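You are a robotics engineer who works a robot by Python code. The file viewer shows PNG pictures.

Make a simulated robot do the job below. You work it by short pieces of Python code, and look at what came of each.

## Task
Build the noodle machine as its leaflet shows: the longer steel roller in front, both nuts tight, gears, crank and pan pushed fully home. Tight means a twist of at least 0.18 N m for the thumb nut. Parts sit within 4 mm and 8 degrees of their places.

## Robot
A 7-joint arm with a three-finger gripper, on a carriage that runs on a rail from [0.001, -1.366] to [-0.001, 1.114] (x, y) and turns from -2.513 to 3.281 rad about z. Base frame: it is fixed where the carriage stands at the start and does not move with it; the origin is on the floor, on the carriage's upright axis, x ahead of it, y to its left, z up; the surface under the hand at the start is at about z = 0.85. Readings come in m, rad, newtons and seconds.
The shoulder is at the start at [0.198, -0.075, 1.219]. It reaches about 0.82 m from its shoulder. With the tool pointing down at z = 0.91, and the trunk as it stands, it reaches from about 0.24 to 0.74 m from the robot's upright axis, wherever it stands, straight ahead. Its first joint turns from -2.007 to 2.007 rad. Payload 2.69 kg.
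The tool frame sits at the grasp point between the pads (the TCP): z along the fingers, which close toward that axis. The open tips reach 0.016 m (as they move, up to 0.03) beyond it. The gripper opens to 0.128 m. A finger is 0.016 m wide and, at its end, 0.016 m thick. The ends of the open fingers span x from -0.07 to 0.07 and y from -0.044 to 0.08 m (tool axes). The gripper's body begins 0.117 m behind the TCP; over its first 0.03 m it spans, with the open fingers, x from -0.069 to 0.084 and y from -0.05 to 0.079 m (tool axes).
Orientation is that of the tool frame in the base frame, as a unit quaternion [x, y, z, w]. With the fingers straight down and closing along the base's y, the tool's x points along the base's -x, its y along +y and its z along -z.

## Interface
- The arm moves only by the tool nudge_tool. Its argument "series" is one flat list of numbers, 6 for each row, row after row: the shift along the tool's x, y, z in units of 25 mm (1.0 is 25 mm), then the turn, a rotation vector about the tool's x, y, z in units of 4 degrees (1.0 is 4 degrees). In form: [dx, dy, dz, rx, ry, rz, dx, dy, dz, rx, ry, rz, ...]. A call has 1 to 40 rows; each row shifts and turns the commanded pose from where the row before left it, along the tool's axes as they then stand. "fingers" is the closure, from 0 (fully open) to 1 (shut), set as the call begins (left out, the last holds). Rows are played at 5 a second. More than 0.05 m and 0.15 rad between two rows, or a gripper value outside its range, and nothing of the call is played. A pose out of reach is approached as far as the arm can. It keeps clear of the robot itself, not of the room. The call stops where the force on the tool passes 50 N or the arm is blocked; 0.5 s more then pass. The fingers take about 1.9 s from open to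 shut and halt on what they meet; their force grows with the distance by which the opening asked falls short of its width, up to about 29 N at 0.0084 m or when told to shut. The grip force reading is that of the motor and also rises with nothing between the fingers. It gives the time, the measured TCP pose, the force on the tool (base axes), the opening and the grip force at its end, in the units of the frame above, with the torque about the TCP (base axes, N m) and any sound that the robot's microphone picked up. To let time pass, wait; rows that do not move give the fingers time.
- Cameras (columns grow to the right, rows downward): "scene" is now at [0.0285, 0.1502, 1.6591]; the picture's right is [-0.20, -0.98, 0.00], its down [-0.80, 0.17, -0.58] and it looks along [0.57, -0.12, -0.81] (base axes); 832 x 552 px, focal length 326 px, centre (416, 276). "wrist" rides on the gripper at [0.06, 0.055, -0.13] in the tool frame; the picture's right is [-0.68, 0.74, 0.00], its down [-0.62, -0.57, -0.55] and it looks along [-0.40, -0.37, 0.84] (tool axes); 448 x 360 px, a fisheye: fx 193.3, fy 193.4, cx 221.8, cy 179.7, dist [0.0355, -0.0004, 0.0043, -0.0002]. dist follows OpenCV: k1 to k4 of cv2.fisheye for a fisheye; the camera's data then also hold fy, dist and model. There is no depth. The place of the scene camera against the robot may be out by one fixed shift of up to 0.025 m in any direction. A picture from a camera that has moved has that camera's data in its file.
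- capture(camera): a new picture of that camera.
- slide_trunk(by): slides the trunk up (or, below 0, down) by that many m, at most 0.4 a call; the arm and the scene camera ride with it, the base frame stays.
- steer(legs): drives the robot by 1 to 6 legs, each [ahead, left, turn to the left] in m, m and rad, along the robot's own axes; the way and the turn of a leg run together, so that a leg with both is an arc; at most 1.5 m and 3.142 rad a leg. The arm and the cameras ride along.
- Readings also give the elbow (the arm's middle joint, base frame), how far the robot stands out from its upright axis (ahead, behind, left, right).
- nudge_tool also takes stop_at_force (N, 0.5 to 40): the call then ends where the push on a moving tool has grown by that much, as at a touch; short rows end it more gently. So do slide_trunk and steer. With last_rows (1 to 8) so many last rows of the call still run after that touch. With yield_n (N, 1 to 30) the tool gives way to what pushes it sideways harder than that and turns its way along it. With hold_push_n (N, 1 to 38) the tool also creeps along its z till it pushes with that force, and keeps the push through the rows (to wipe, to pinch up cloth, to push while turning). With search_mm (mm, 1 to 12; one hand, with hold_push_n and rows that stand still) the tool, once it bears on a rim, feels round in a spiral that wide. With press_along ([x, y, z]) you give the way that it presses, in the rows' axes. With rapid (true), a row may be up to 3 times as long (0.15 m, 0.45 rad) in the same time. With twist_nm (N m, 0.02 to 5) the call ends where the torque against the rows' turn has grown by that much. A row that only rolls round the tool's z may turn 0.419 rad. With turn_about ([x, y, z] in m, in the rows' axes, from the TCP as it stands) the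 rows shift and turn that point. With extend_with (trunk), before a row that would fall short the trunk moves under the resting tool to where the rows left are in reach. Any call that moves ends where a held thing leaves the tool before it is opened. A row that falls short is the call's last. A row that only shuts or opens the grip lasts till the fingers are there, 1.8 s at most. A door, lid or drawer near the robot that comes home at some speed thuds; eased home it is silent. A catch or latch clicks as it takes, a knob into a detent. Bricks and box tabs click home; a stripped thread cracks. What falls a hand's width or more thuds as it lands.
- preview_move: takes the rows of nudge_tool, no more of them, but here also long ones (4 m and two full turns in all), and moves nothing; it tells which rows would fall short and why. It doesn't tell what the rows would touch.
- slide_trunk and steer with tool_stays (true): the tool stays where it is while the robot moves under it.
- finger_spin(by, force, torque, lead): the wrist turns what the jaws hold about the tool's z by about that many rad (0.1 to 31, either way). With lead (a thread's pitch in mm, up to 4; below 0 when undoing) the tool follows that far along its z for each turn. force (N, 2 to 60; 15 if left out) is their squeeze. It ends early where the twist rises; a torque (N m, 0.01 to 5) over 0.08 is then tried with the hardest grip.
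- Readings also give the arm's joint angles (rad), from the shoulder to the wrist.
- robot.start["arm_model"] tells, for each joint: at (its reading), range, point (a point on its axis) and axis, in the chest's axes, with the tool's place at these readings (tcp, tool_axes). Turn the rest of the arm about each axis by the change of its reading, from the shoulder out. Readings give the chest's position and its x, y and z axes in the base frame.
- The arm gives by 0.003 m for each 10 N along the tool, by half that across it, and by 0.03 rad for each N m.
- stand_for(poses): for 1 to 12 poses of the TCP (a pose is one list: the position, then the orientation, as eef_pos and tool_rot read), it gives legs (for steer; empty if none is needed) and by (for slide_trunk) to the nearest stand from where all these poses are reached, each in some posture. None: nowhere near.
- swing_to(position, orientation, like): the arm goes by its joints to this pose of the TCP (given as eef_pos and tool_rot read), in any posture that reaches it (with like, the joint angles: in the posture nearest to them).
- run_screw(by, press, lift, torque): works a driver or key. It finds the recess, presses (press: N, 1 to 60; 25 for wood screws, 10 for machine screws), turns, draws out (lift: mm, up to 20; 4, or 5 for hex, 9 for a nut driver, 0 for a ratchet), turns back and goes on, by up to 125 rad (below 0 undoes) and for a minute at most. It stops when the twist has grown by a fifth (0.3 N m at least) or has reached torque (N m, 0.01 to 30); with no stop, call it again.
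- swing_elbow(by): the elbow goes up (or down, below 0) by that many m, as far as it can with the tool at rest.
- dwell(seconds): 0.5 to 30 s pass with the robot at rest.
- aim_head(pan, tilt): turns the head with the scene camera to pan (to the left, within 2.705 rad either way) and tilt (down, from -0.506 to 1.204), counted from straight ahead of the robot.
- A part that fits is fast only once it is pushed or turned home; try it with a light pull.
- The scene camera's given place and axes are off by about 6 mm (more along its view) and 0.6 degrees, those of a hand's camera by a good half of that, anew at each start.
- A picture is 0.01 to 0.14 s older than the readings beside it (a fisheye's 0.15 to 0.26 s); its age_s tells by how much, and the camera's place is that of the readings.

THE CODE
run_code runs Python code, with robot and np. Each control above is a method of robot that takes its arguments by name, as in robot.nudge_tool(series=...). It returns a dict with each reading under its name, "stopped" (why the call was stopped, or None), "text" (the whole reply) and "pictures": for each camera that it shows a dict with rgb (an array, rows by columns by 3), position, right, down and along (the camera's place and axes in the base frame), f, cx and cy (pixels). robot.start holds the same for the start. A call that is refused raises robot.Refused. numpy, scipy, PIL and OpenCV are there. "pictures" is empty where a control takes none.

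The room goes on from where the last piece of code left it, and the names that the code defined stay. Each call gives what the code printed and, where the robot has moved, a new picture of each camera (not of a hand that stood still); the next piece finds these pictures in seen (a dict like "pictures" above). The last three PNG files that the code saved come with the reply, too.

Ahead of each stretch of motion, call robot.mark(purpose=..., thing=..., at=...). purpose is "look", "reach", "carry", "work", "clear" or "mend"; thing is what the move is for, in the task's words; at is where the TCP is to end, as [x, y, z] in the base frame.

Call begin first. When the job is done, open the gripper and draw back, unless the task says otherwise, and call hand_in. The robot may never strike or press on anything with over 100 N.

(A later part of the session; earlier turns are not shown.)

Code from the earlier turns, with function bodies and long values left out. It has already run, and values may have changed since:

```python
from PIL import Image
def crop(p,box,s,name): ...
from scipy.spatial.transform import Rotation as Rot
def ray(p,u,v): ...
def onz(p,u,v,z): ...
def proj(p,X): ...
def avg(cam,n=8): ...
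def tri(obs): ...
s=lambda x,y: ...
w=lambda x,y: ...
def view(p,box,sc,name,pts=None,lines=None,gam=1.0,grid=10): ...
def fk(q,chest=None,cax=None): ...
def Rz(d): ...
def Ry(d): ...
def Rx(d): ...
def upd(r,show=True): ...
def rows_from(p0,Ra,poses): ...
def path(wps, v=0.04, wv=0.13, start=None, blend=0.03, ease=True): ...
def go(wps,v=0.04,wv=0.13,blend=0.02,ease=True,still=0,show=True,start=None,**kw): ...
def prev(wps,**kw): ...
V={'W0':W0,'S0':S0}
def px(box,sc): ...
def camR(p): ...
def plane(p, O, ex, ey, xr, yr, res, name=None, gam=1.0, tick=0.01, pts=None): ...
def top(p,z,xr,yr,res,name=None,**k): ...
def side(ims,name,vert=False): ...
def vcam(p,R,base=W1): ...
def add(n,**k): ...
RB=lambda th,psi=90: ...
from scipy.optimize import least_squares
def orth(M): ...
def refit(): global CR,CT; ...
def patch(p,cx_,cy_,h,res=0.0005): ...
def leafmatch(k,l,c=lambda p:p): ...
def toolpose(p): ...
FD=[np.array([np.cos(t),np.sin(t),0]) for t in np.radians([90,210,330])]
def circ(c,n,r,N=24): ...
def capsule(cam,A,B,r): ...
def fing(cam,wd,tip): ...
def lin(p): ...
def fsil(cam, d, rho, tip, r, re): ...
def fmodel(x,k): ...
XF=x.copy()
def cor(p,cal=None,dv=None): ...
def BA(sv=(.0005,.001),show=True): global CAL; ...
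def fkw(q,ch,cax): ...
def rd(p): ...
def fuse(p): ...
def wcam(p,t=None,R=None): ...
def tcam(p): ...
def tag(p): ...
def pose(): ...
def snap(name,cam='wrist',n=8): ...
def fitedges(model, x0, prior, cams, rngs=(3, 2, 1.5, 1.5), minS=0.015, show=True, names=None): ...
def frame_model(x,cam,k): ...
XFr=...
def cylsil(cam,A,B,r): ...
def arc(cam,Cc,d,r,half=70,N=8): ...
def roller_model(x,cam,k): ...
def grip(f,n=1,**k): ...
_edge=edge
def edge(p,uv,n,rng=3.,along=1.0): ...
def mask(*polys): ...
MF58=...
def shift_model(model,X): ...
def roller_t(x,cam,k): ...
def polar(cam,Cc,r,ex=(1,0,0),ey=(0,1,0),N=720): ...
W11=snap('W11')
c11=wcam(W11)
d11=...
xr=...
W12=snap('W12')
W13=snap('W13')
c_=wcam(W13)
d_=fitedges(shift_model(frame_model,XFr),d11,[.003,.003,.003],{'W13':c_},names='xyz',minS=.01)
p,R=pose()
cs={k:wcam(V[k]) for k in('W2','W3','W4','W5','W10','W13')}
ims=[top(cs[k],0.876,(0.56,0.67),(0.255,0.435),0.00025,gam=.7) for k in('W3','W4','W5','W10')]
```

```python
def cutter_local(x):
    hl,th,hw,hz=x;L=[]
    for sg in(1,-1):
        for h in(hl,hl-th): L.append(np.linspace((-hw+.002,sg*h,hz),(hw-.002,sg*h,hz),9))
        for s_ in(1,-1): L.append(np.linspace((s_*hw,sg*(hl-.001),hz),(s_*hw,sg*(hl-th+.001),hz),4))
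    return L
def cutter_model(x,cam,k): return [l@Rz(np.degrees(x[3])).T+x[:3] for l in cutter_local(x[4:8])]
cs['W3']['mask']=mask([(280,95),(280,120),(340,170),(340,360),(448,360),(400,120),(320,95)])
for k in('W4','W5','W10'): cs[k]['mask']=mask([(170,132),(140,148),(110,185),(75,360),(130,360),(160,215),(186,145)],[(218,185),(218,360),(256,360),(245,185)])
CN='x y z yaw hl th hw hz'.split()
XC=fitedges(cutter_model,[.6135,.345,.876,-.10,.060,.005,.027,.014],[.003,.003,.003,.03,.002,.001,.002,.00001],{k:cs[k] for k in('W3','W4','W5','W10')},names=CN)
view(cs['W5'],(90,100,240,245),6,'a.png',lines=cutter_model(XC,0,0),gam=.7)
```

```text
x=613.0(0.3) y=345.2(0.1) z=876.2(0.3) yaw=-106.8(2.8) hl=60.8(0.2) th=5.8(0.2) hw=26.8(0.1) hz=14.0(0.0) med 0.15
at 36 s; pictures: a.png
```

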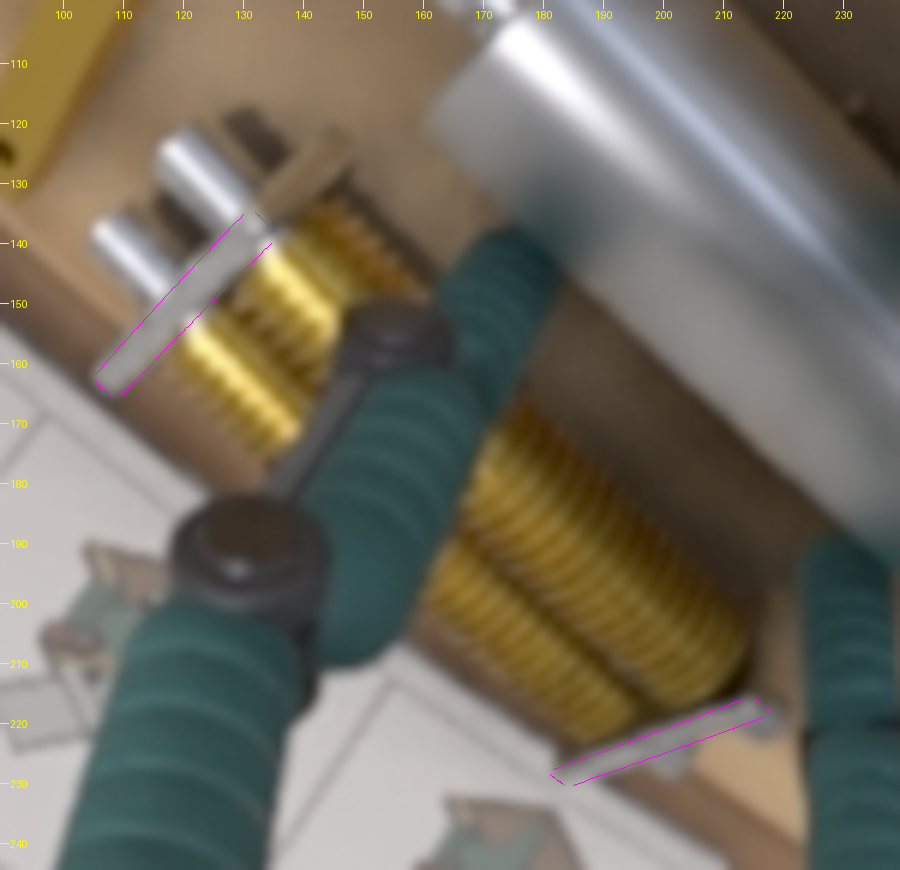

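```python
cl=lambda wd:float(np.clip(1-wd/0.1283,0,1))
p,R=pose()
Rg=Rz(np.degrees(XC[3]))@RB(0);g=XC[:3]-Rg@np.array([0,0.0112,0.0195])
wp=[(p-R[:,2]*0.04,R),(p-R[:,2]*0.06+[0,0.01,.04],RB(38)),((0.60,0.12,1.07),RB(15)),(g+[0,0,0.09],Rg),(g+[0,0,0.042],Rg)]
prev(wp+[(g,Rg)])
robot.mark(purpose='clear',thing='longer steel roller',at=list(wp[0][0]))
grip(cl(0.067))
W14=snap('W14')
robot.mark(purpose='reach',thing='cutter',at=list(g))
go(wp,v=0.035,fingers=cl(0.080),blend=.015)
W15=snap('W15');S15=snap('S15','scene');c_=wcam(W15);c_['mask']=mask(MF58[2])
XC2=fitedges(cutter_model,XC,[.003,.003,.002,.03,.0001,.0001,.0001,.00001],{'W15':c_},names=CN)
view(c_,(80,20,380,260),4,'a.png',lines=cutter_model(XC2,c_,0),gam=.8)
view(S15,(410,160,530,280),8,'b.png',gam=.7)
```

```text
every row is in reach
t 36.8 pos [0.6956, -0.102, 1.0206] F [0.0, 0.0, -0.2] T [-0.03, -0.02, 0.03] w 0.0667 ff 0.0 stopped: None
  q [1.616, -1.74, 1.004, 1.372, -1.765, 0.103, 0.23] chest [0.0001, 0.0009, 1.2374]
  >> mean force: [0.09, -0.31, -0.3]
  >> joints allow a turn about the tool's z of: [2.793, -4.189]
t 41.8 pos [0.6243, 0.3431, 0.9374] F [-1.7, 0.5, -0.4] T [0.0, 0.01, -0.02] w 0.08 ff 0.0 stopped: None
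  q [-0.321, -0.297, 1.258, 0.784, -0.365, 1.295, -1.21] chest [0.0, 0.0007, 1.2376]
  >> joints allow a turn about the tool's z of: [4.363, -1.745]
  err mm [-0.0336 -1.0219  0.2338] deg [-0.0864 -0.1778  0.2215]
x=614.4(0.3) y=343.6(0.2) z=877.4(0.7) yaw=-111.0(3.3) hl=60.9(0.1) th=5.3(0.3) hw=26.7(0.2) hz=14.0(0.0) med 0.18
at 42 s; pictures: scene, wrist, a.png, b.png
```

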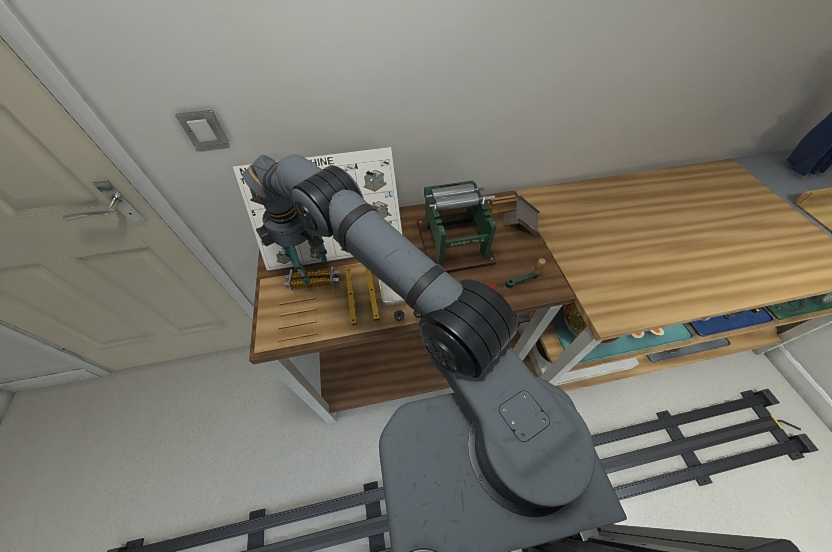

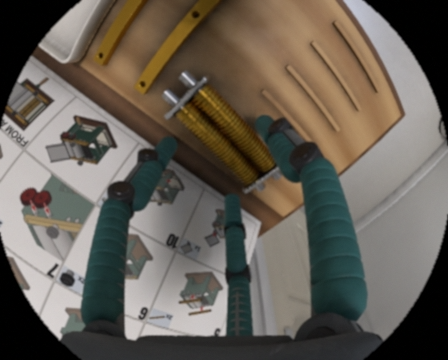

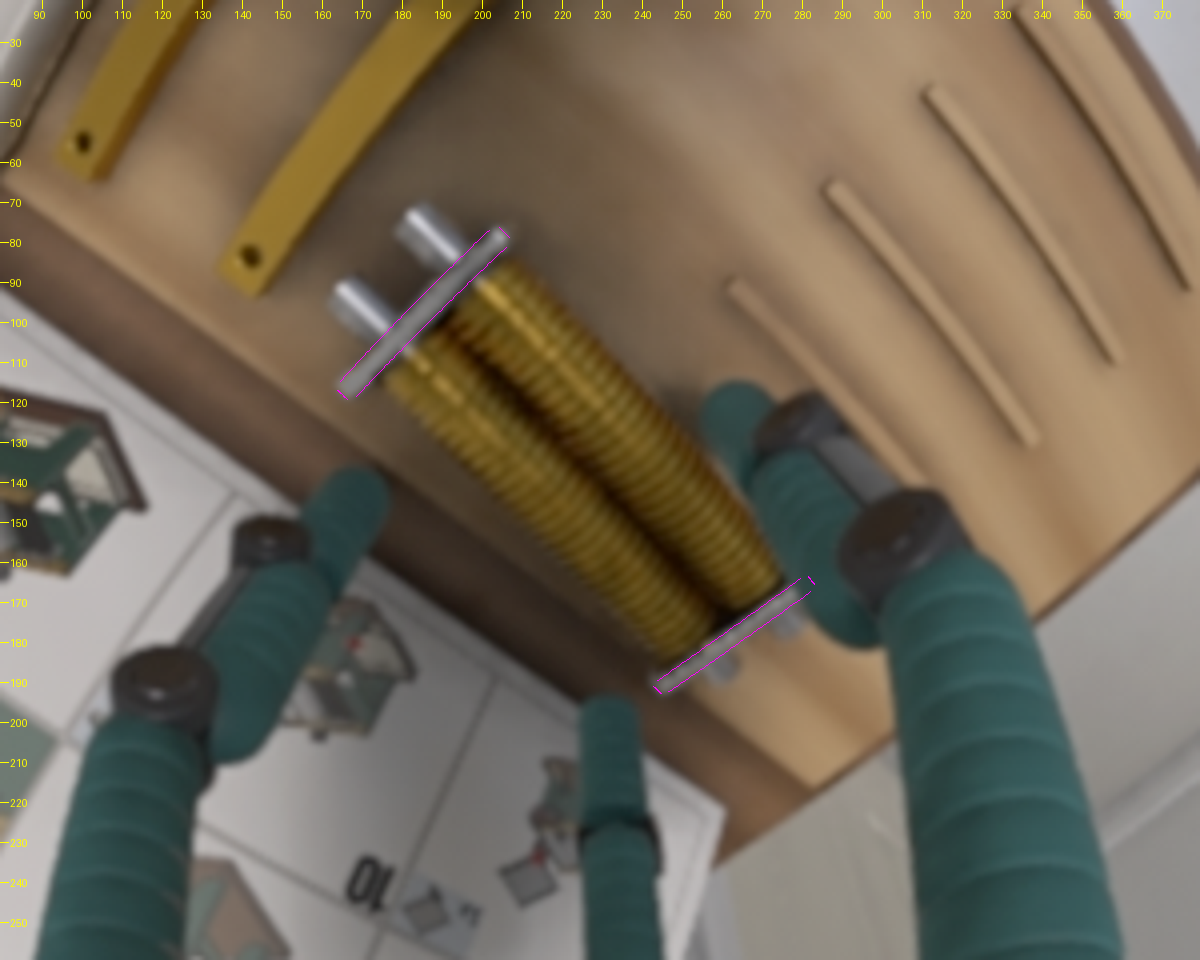

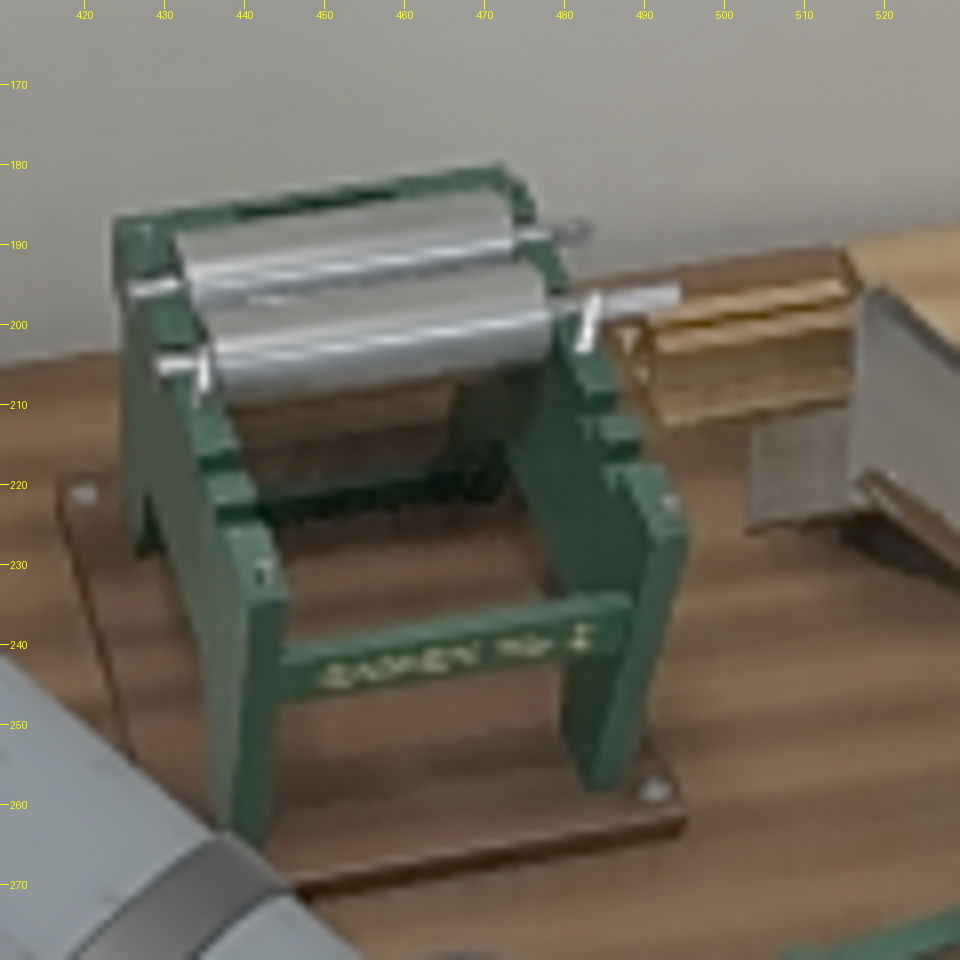

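```python
Rg=Rz(-6.25)@RB(0);g=np.array([.6141,.3440,.8768])-Rg@np.array([0,0.0110,0.0195])
go([(g,Rg)],v=0.015)
r=grip(cl(0.057))
assert 0.063<r['gripper_width']<0.077
Rp=Rz(0.15)@RB(0); T3=np.array([0.6358,-0.1003,1.0017]);e=T3-Rp@np.array([0,.0108,.0195])
robot.mark(purpose='carry',thing='cutter',at=list(e))
p,R=pose()
go([(p+[0,0,0.06],Rg),((0.615,0.14,1.09),Rp),(e+[0,0,0.075],Rp),(e+[0,0,0.028],Rp)],v=0.035)
W16=snap('W16');c_=wcam(W16)
MF70=[[(176,132),(143,148),(115,185),(80,360),(135,360),(165,215),(190,145)],[(218,184),(218,360),(256,360),(245,184)],[(255,113),(245,130),(258,190),(280,200),(300,360),(380,360),(340,185),(305,146),(280,118)]]
def cutter_t(x,cam,k): return [l@(RB(0).T@Rot.from_rotvec(x[3:6]).as_matrix()).T+x[:3] for l in cutter_local(XC[4:8])]
t_=tcam(W16);t_['mask']=mask(MF70[2])
xc=fitedges(cutter_t,[0,.0108,.0195,0,0,0],[.002,.001,.002,.01,.03,.01],{'a':t_},names='x y z rx ry rz'.split())
c_['mask']=mask(*MF70,[(140,105),(175,68),(205,80),(305,190),(265,228),(150,130)])
d_=fitedges(shift_model(frame_model,XFr),[-.002,0,.001],[.003,.003,.002],{'a':c_},names='xyz',minS=.01)
p,R=pose();print('centre',p+R@xc[:3],'target',np.array([.63795,-.10016,1.0003])+d_)
view(c_,(110,0,420,250),4,'a.png',lines=shift_model(frame_model,XFr)(d_,c_,0)+[l@R.T+p for l in cutter_t(xc,0,0)],gam=.6)
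```

```text
t 43.1 pos [0.6235, 0.3445, 0.8956] F [0.6, -0.1, -0.4] T [0.05, -0.06, 0.03] w 0.08 ff 0.1 stopped: None
  q [-0.34, -0.272, 1.367, 0.726, -0.344, 1.232, -1.187] chest [-0.0001, 0.0008, 1.2376]
  >> joints allow a turn about the tool's z of: [4.363, -1.745]
  err mm [-0.9199  1.5432 -0.6992] deg [-0.1338 -0.128  -0.1385]
t 43.8 pos [0.6239, 0.3444, 0.8955] F [0.8, 0.0, -0.9] T [0.01, 0.04, 0.0] w 0.0693 ff 29.5 stopped: None
  q [-0.351, -0.255, 1.377, 0.7, -0.346, 1.258, -1.206] chest [0.0001, 0.0009, 1.2376]
  >> mean force: [0.36, 0.15, -0.12]
  >> joints allow a turn about the tool's z of: [4.363, -1.745]
t 48.0 pos [0.644, -0.101, 1.0493] F [0.0, 0.6, -7.0] T [0.03, -0.05, 0.0] w 0.0693 ff 28.8 stopped: None
  q [0.377, -0.276, 0.756, 1.367, -0.323, 1.194, -2.004] chest [0.0007, 0.0006, 1.2376]
  >> joints allow a turn about the tool's z of: [5.236, -1.047]
  err mm [-2.4112 -0.5694 -0.0483] deg [ 0.2424 -0.0927  0.0195]
x=1.1(0.1) y=10.8(0.4) z=22.2(0.6) rx=-21.8(7.1) ry=-24.5(20.1) rz=2.2(3.9) med 0.16
x=-2.4(0.2) y=-0.1(0.1) z=-4.6(0.4) med 0.0
centre [ 0.6334 -0.1019  1.0269] target [ 0.6356 -0.1003  0.9957]
at 48 s; pictures: scene, wrist, a.png
```

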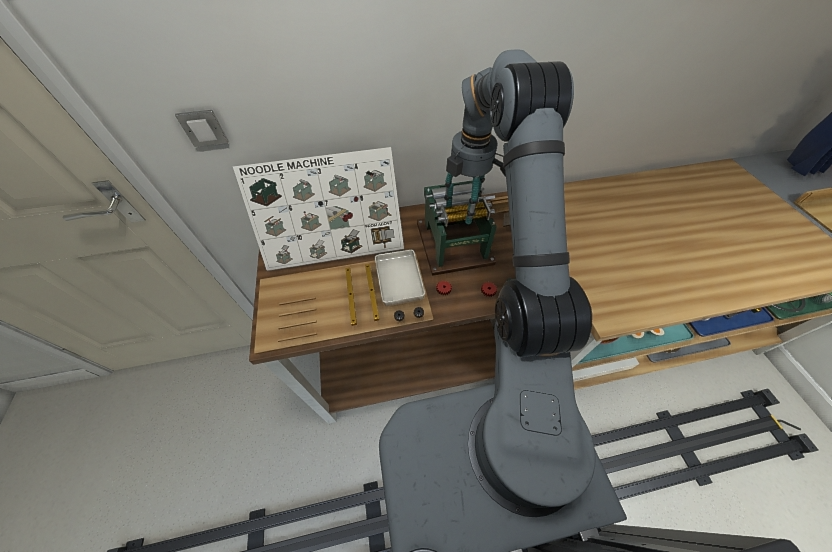

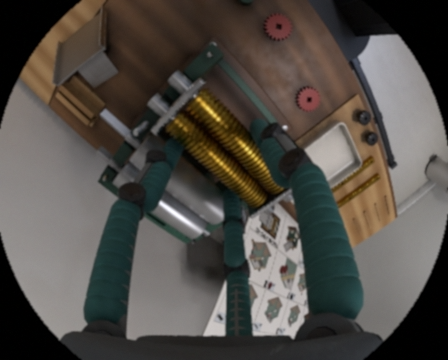

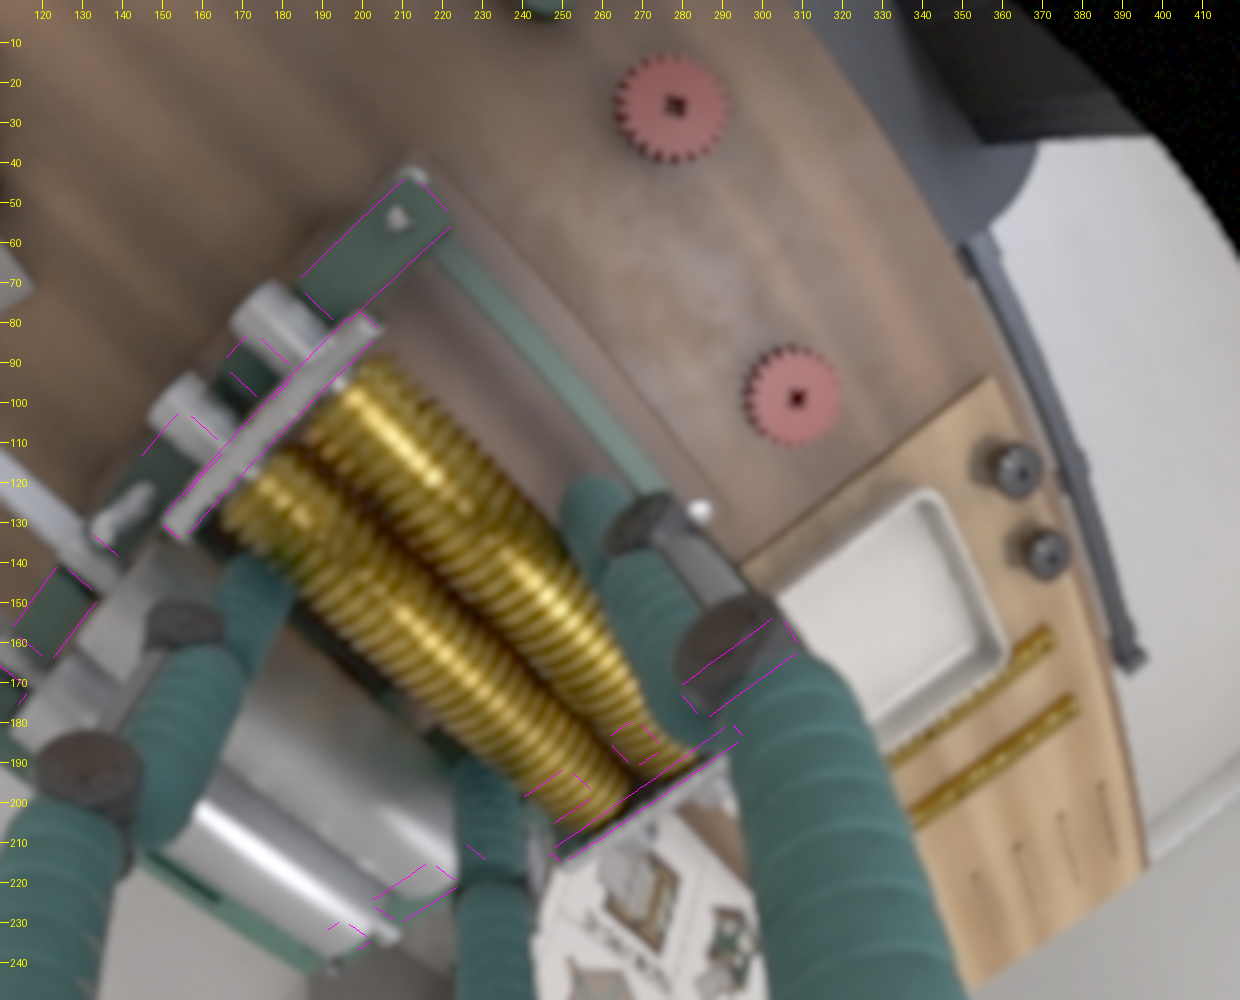

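```python
def cutter_t2(x,cam,k): return cutter_t(x,cam,k)[4:]
xc=fitedges(cutter_t2,[0,.0108,.019,0,0,0],[.002,.001,.0004,.001,.02,.005],{'a':t_},names='x y z rx ry rz'.split())
d_=fitedges(shift_model(frame_model,XFr),[-.002,0,.001],[.003,.003,.0001],{'a':c_},names='xyz',minS=.01)
p,R=pose();print('centre',p+R@xc[:3],'target',np.array([.63795,-.10016,1.0003])+d_)
view(c_,(95,30,240,180),8,'a.png',lines=shift_model(frame_model,XFr)(d_,c_,0)+[l@R.T+p for l in cutter_t(xc,0,0)],gam=.6)
view(c_,(220,160,320,230),8,'b.png',lines=[l@R.T+p for l in cutter_t(xc,0,0)],gam=.9)
```

```text
x=0.7(0.1) y=11.4(0.4) z=19.2(0.4) rx=0.1(1.0) ry=6.2(13.9) rz=-1.3(4.4) med 0.15
x=-2.6(0.2) y=0.2(0.1) z=0.1(0.3) med 0.0
centre [ 0.6328 -0.1015  1.03  ] target [ 0.6354 -0.0999  1.0004]
at 48 s; pictures: a.png, b.png
```

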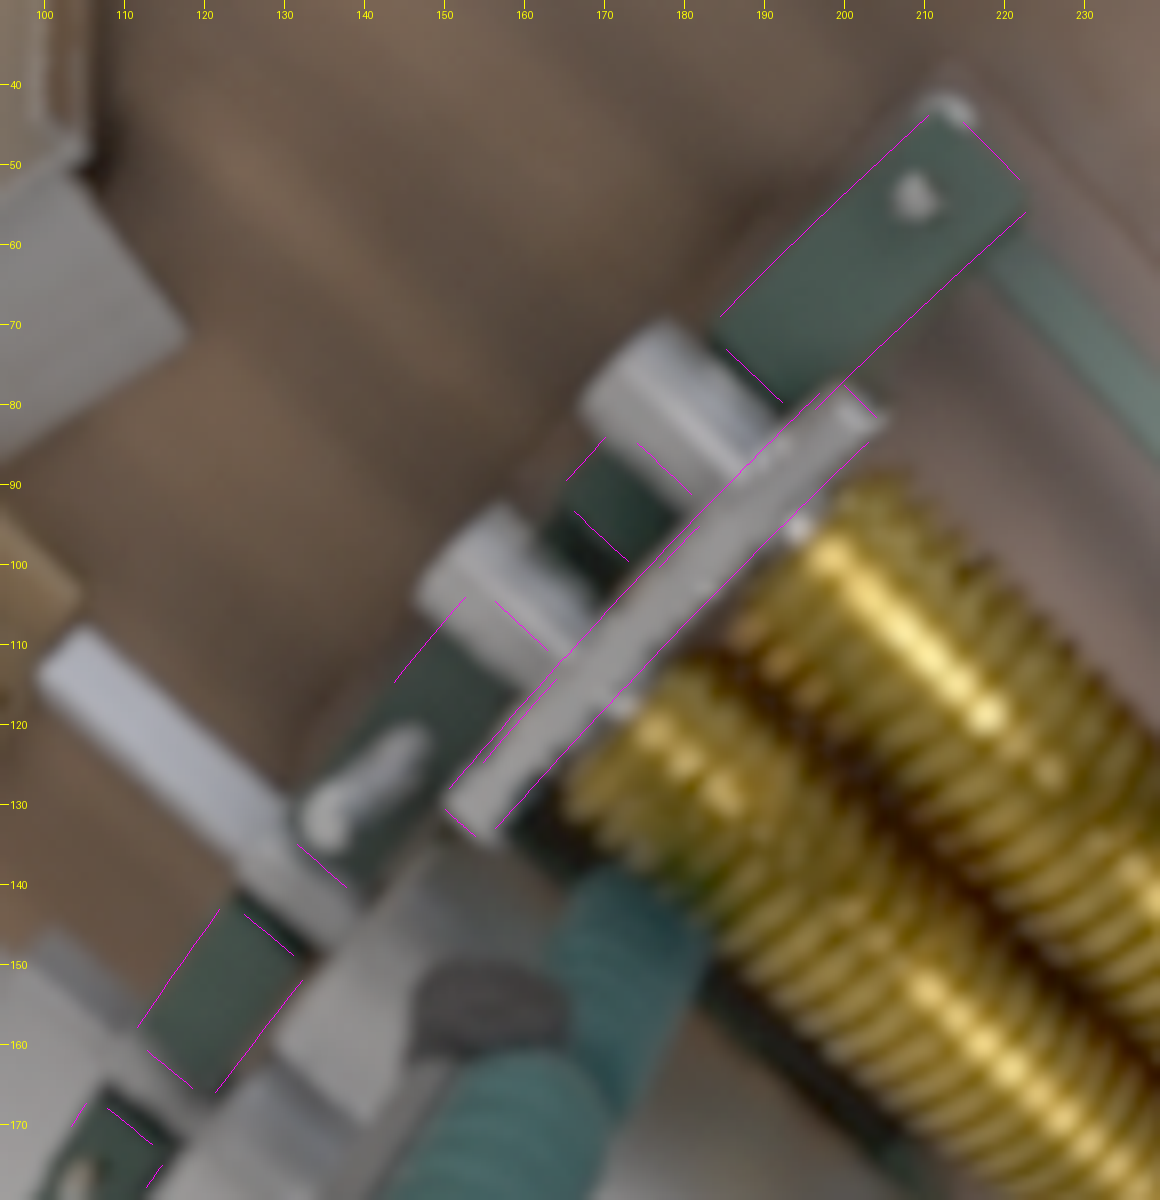

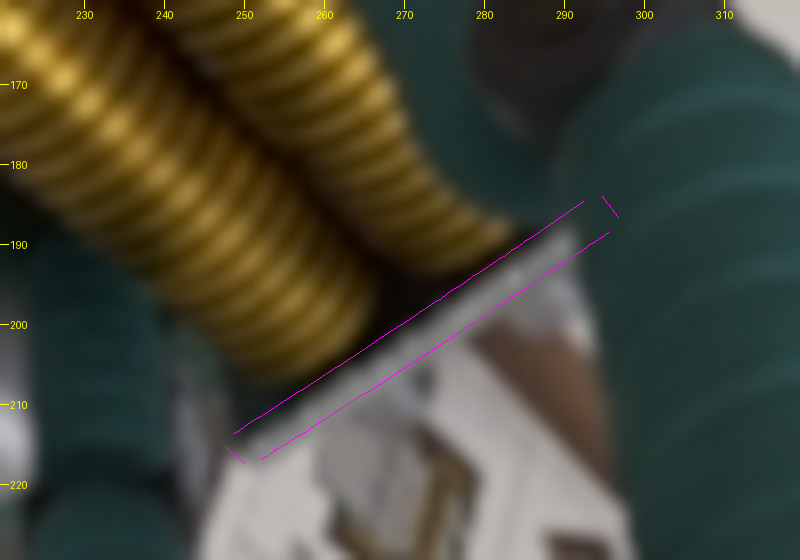

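```python
p,R=pose()
go([(p+[.0021,.0015,-.005],R),(p+[.0021,.0015,-.032],R)],v=0.004,blend=.001,ease=False,stop_at_force=4.5)
print('moved',(pose()[0]-p)*1e3)
W17=snap('W17');c17=wcam(W17);c17['mask']=c_['mask']
d_=fitedges(shift_model(frame_model,XFr),[-.002,0,.001],[.003,.003,.0002],{'a':c17},names='xyz',minS=.01)
p,R=pose();print('centre',p+R@xc[:3],'target',np.array([.63795,-.10016,1.0003])+d_)
view(c17,(80,20,310,240),5,'a.png',lines=shift_model(frame_model,XFr)(d_,c_,0),gam=.6)
```

```text
t 50.4 pos [0.647, -0.1, 1.022] F [1.2, 0.2, -5.3] T [-0.05, -0.07, 0.0] w 0.0693 ff 29.0 stopped: stopped in row 9: the force on the tool changed by as much as was asked; the commanded pose now lies on the row's line, as far along as the tool got
  q [0.377, -0.279, 0.81, 1.384, -0.298, 1.107, -1.97] chest [0.0006, 0.0008, 1.2375]
  >> joints allow a turn about the tool's z of: [5.236, -1.047]
  >> stopped in row 9: the force on the tool changed by as much as was asked; the commanded pose now lies on the row's line, as far along as the tool got
  err mm [ 0.3357 -0.9498  4.7075] deg [-0.172   0.0046 -0.0512]
moved [  2.4357   0.5502 -27.2925]
x=-2.6(0.1) y=-0.0(0.1) z=-1.4(0.3) med 0.0
centre [ 0.6352 -0.101   1.0027] target [ 0.6353 -0.1002  0.9989]
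at 50 s; pictures: scene, wrist, a.png
```

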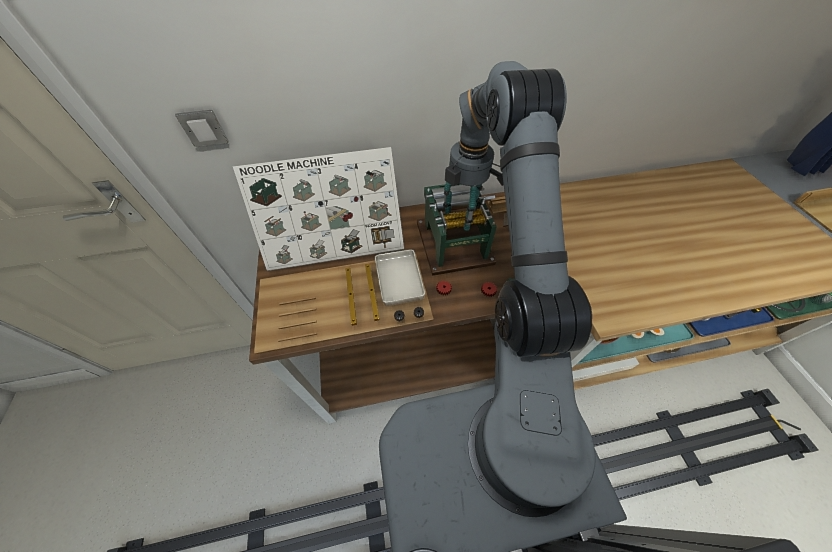

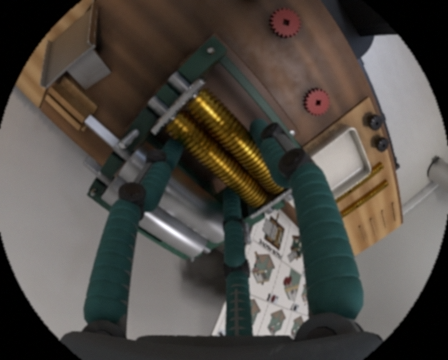

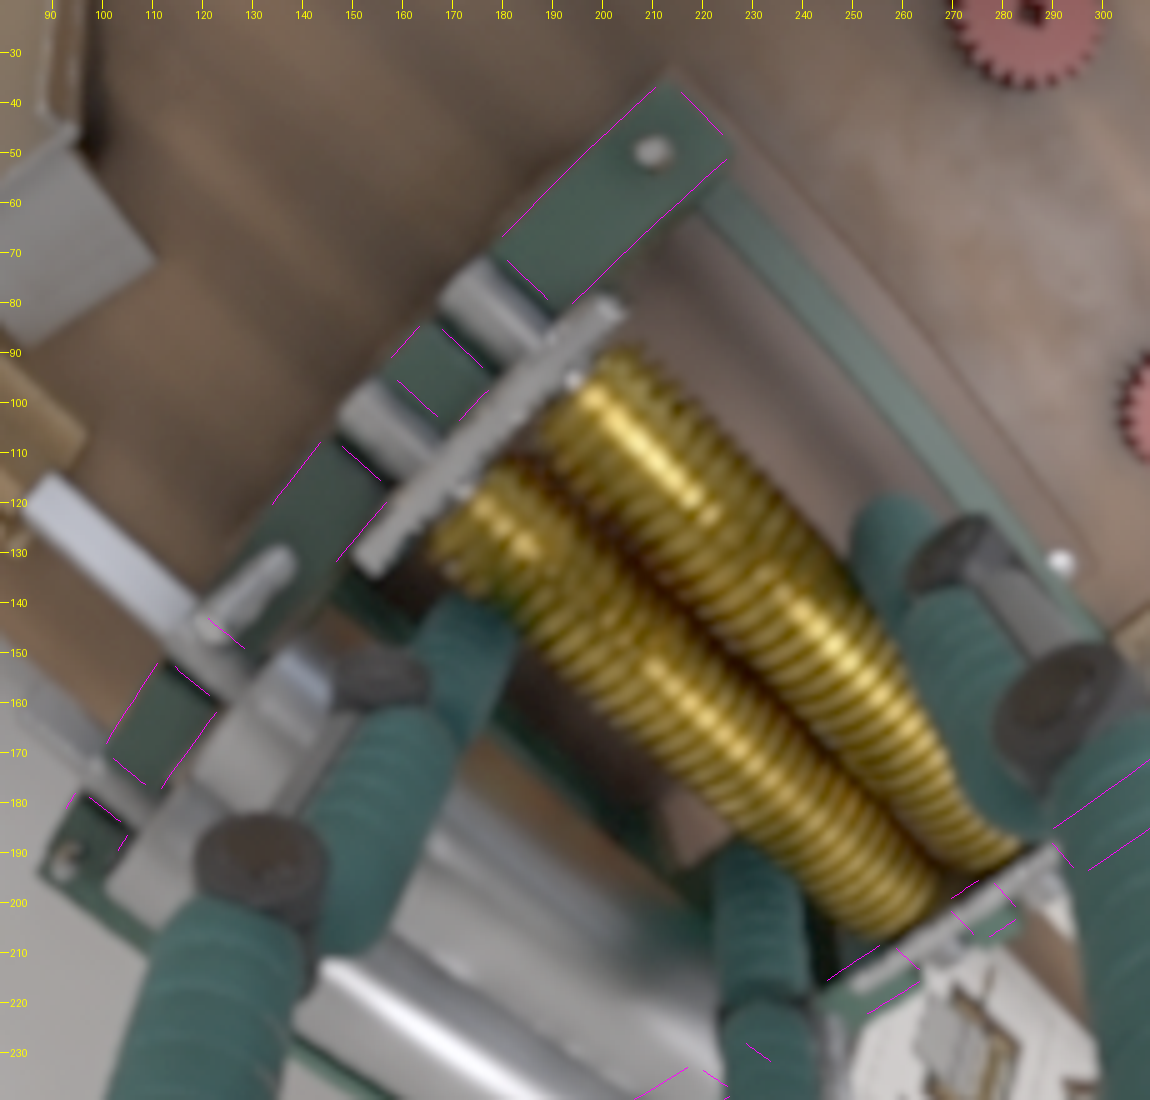

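```python
def bar_local(hl,hw,holes=True,rm=.0035,re=.0027):
    L=[np.linspace((-hl+.003,s_*hw,0),(hl-.003,s_*hw,0),17) for s_ in(1,-1)]+[np.linspace((s_*hl,-hw+.002,0),(s_*hl,hw-.002,0),5) for s_ in(1,-1)]
    if holes: L+=[circ((0,0,0),(0,0,1),rm,8),circ((.085,0,0),(0,0,1),re,8),circ((-.085,0,0),(0,0,1),re,8)]
    return L
def bar_model(x,cam,k): return [l@Rz(np.degrees(x[3])).T+x[:3] for l in bar_local(x[4],x[5],True,x[6],x[7])]
cs={k:wcam(V[k]) for k in('W2','W3','W4','W5','W10','W15')}
BN='x y z yaw hl hw rm re'.split()
XB=fitedges(bar_model,[.5411,.2429,.871,0,.093,.0075,.0035,.0027],[.002,.002,.002,.02,.002,.001,.001,.001],{k:cs[k] for k in('W3','W5','W10','W15')},names=BN,rngs=(2,1.5,1.5))
XA=fitedges(bar_model,[.5431,.1831,XB[2],0.017,*XB[4:]],[.002,.002,.0002,.02,.0002,.0001,.0001,.0001],{k:cs[k] for k in('W3',)},names=BN,rngs=(2,1.5,1.5))
def rrect(hl,hw,r): return [np.linspace((-hl+r,s_*hw,0),(hl-r,s_*hw,0),13) for s_ in(1,-1)]+[np.linspace((s_*hl,-hw+r,0),(s_*hl,hw-r,0),9) for s_ in(1,-1)]
ims=[top(wcam(V[k]),0.882,(0.43,0.68),(0.02,0.20),0.00033,gam=.8) for k in('W1','W2','W3')]
side(ims,'a.png')
view(cs['W3'],(90,0,290,160),6,'b.png',lines=bar_model(XA,0,0)+bar_model(XB,0,0),gam=.8)
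view(S15,(340,245,440,330),11,'c.png',gam=.9)
```

```text
x=541.6(0.1) y=242.2(0.1) z=871.1(0.2) yaw=-2.9(1.1) hl=94.1(0.1) hw=6.7(0.1) rm=3.3(0.1) re=2.8(0.1) med 0.25
x=543.4(0.2) y=182.8(0.1) z=871.2(0.2) yaw=13.6(1.8) hl=94.1(0.2) hw=6.8(0.1) rm=3.3(0.1) re=2.8(0.1) med 0.07
at 50 s; pictures: a.png, b.png, c.png
```

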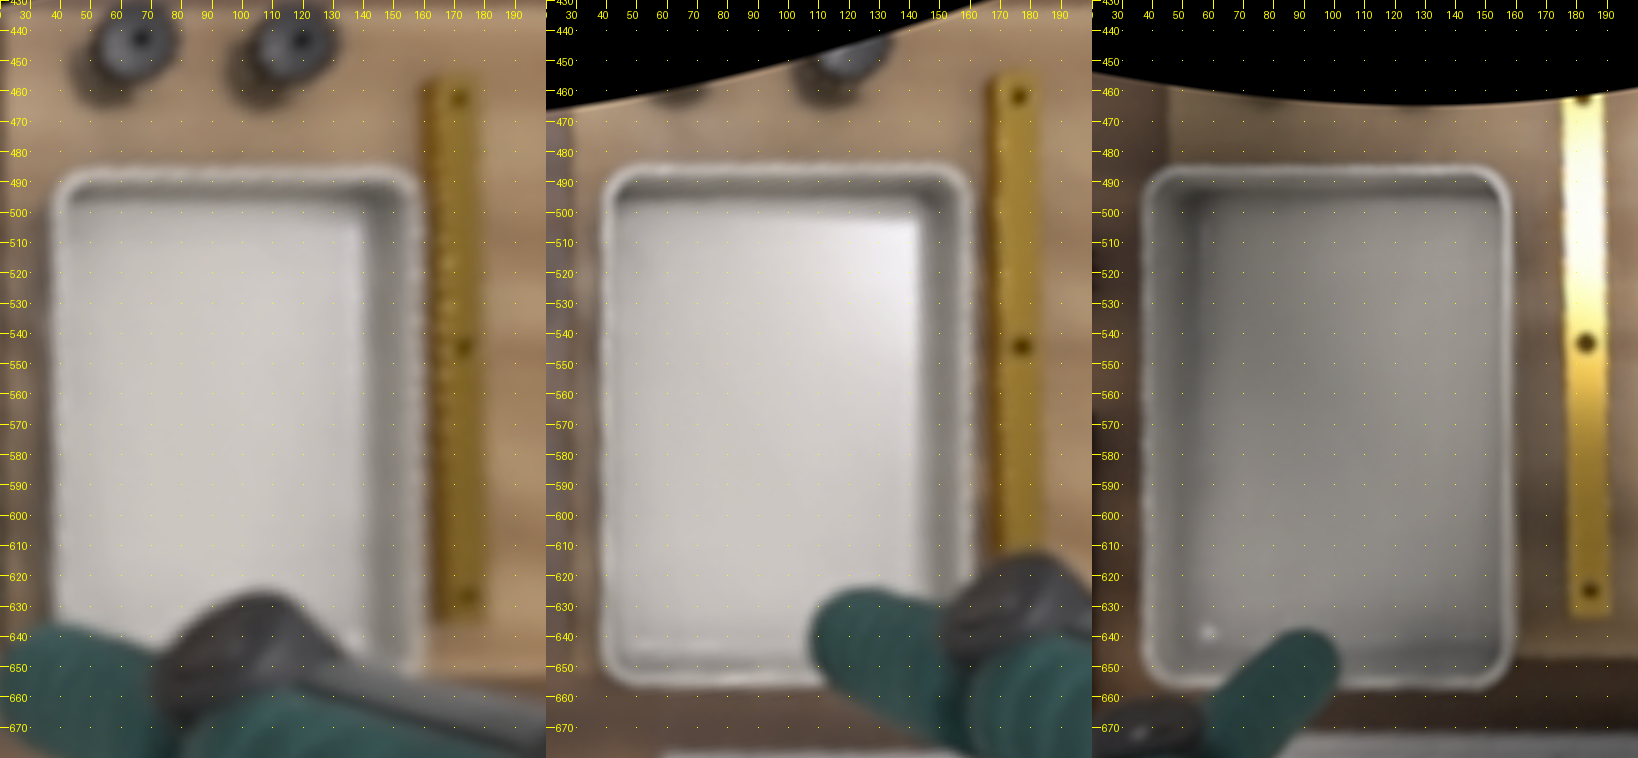

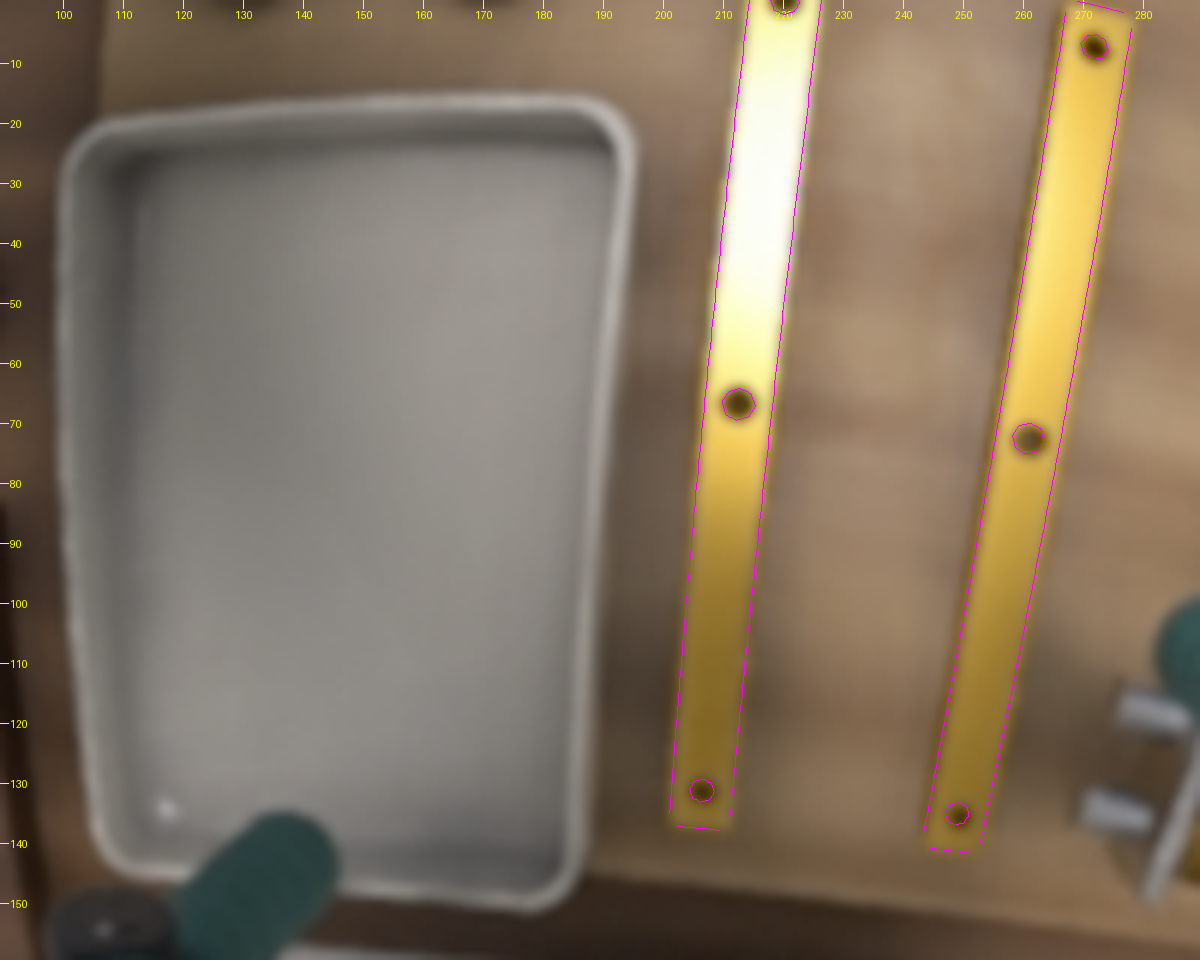

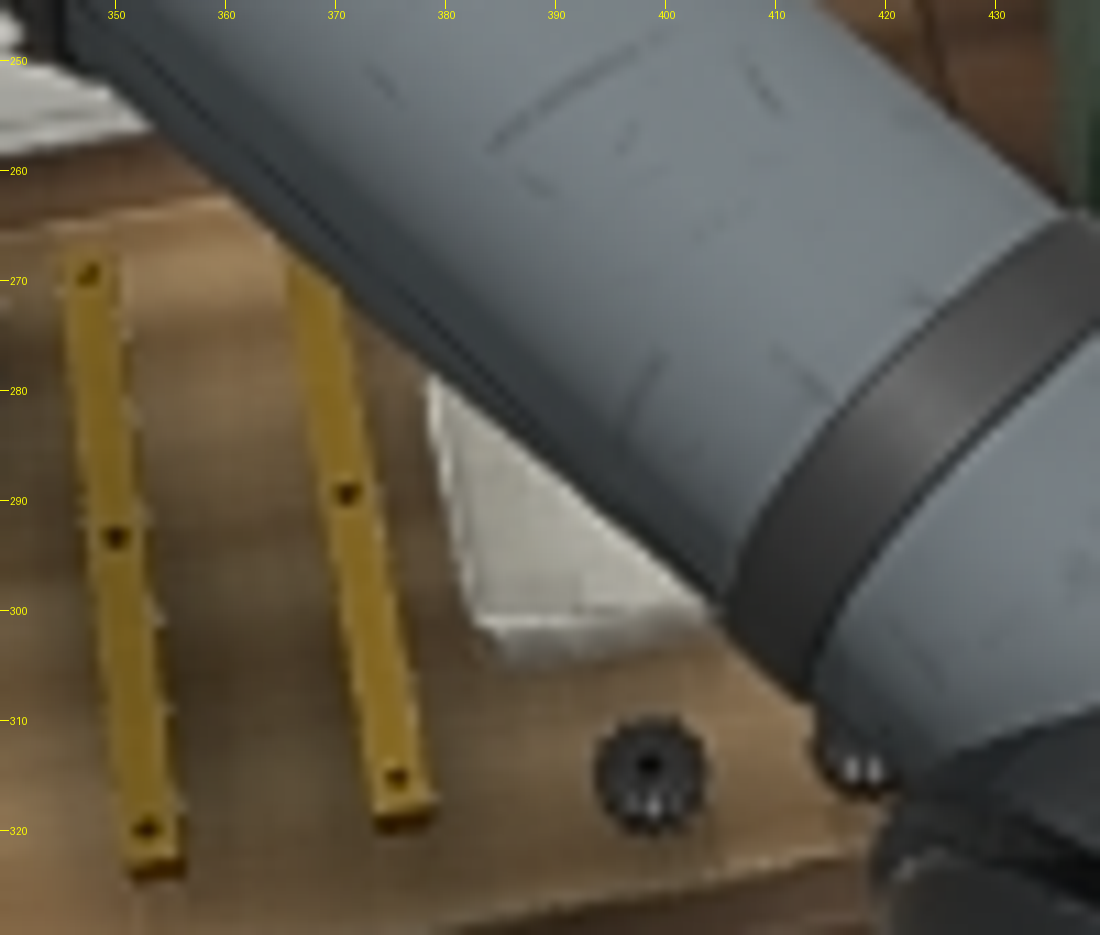

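```python
p,R=pose()
Rg=RB(0,60-0.15);g=np.array([XB[0]-.0025,XB[1]+.005,0.8635+0.0285])
wp=[(p+[0,0,.07],R),((0.60,0.03,1.09),RB(0,78)),(g+[0,0,0.08],Rg),(g+[0,0,0.025],Rg)]
robot.mark(purpose='clear',thing='cutter',at=list(wp[0][0]))
grip(cl(0.077))
W18=snap('W18');t_=tcam(W18);t_['mask']=mask(MF70[2])
fitedges(cutter_t2,xc,[.002,.001,.003,.001,.02,.005],{'a':t_},names='x y z rx ry rz'.split())
go([(p+[0,0,.035],R)],v=.02,ease=False)
robot.mark(purpose='reach',thing='first bar',at=list(g))
go(wp,v=0.04,fingers=cl(0.036),blend=.02)
W19=snap('W19');S19=snap('S19','scene');c_=wcam(W19)
def fitfing(p,show=True):
    cam=tcam(p);x=np.array([p['w']/2+.0085,.028])
    def fm(x):
        o=[fsil(cam,d,x[0],x[1],XF[9],XF[10]) for d in FD];return np.concatenate([a_[0][:13] for a_ in o]),np.concatenate([a_[1][:13] for a_ in o])
    for rg in(3,2,1.5):
        uv,nn=fm(x);e=np.array([_edge(p,u,n_,rg) for u,n_ in zip(uv,nn)]);T=uv+nn*e[:,:1]
        o=least_squares(lambda x:((fm(x)[0]-T)*nn).sum(1)*(e[:,1]>.02),x,loss='soft_l1',f_scale=.3,x_scale=.001);x=o.x
    if show: print('w',p['w'],'rho,tip',x,'med',np.median(np.abs(o.fun)))
    return x,fm(x)[0]
xf,pts=fitfing(W19)
view(c_,(100,20,360,280),4.5,'a.png',lines=bar_model(XB,0,0),pts=pts,gam=.8)
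view(S19,(410,160,530,280),8,'b.png',gam=.7)
```

```text
t 51.3 pos [0.6461, -0.0999, 1.0228] F [0.1, 1.2, -0.3] T [-0.02, 0.02, 0.03] w 0.0764 ff 0.1 stopped: None
  q [0.377, -0.279, 0.812, 1.382, -0.298, 1.108, -1.97] chest [0.0, 0.0009, 1.2376]
  >> mean force: [-0.06, 0.11, -0.99]
  >> joints allow a turn about the tool's z of: [5.236, -1.047]
x=0.9(0.1) y=10.8(0.5) z=20.4(1.0) rx=0.1(1.0) ry=10.4(18.7) rz=-0.9(4.3) med 0.16
t 52.3 pos [0.6472, -0.0989, 1.0548] F [0.1, 0.1, -0.3] T [-0.03, 0.04, -0.02] w 0.0764 ff 0.0 stopped: None
  q [0.367, -0.269, 0.756, 1.339, -0.339, 1.229, -2.011] chest [0.0001, 0.0008, 1.2376]
  >> joints allow a turn about the tool's z of: [5.411, -1.047]
  err mm [ 0.4044  1.3954 -1.0206] deg [-0.0119 -0.0034  0.0122]
t 55.7 pos [0.5412, 0.2458, 0.9165] F [0.5, -0.3, -0.3] T [0.03, -0.02, 0.02] w 0.0365 ff 0.1 stopped: None
  q [-0.127, -0.483, 0.922, 1.709, -0.154, 0.59, -0.585] chest [0.0, 0.001, 1.2376]
  >> joints allow a turn about the tool's z of: [3.84, -2.443]
  err mm [ 1.2544 -1.0992  0.5682] deg [ 0.0306 -0.1452  0.0871]
w 0.0365 rho,tip [0.0263 0.0294] med 0.48635124954356135
at 56 s; pictures: scene, wrist, a.png, b.png
```

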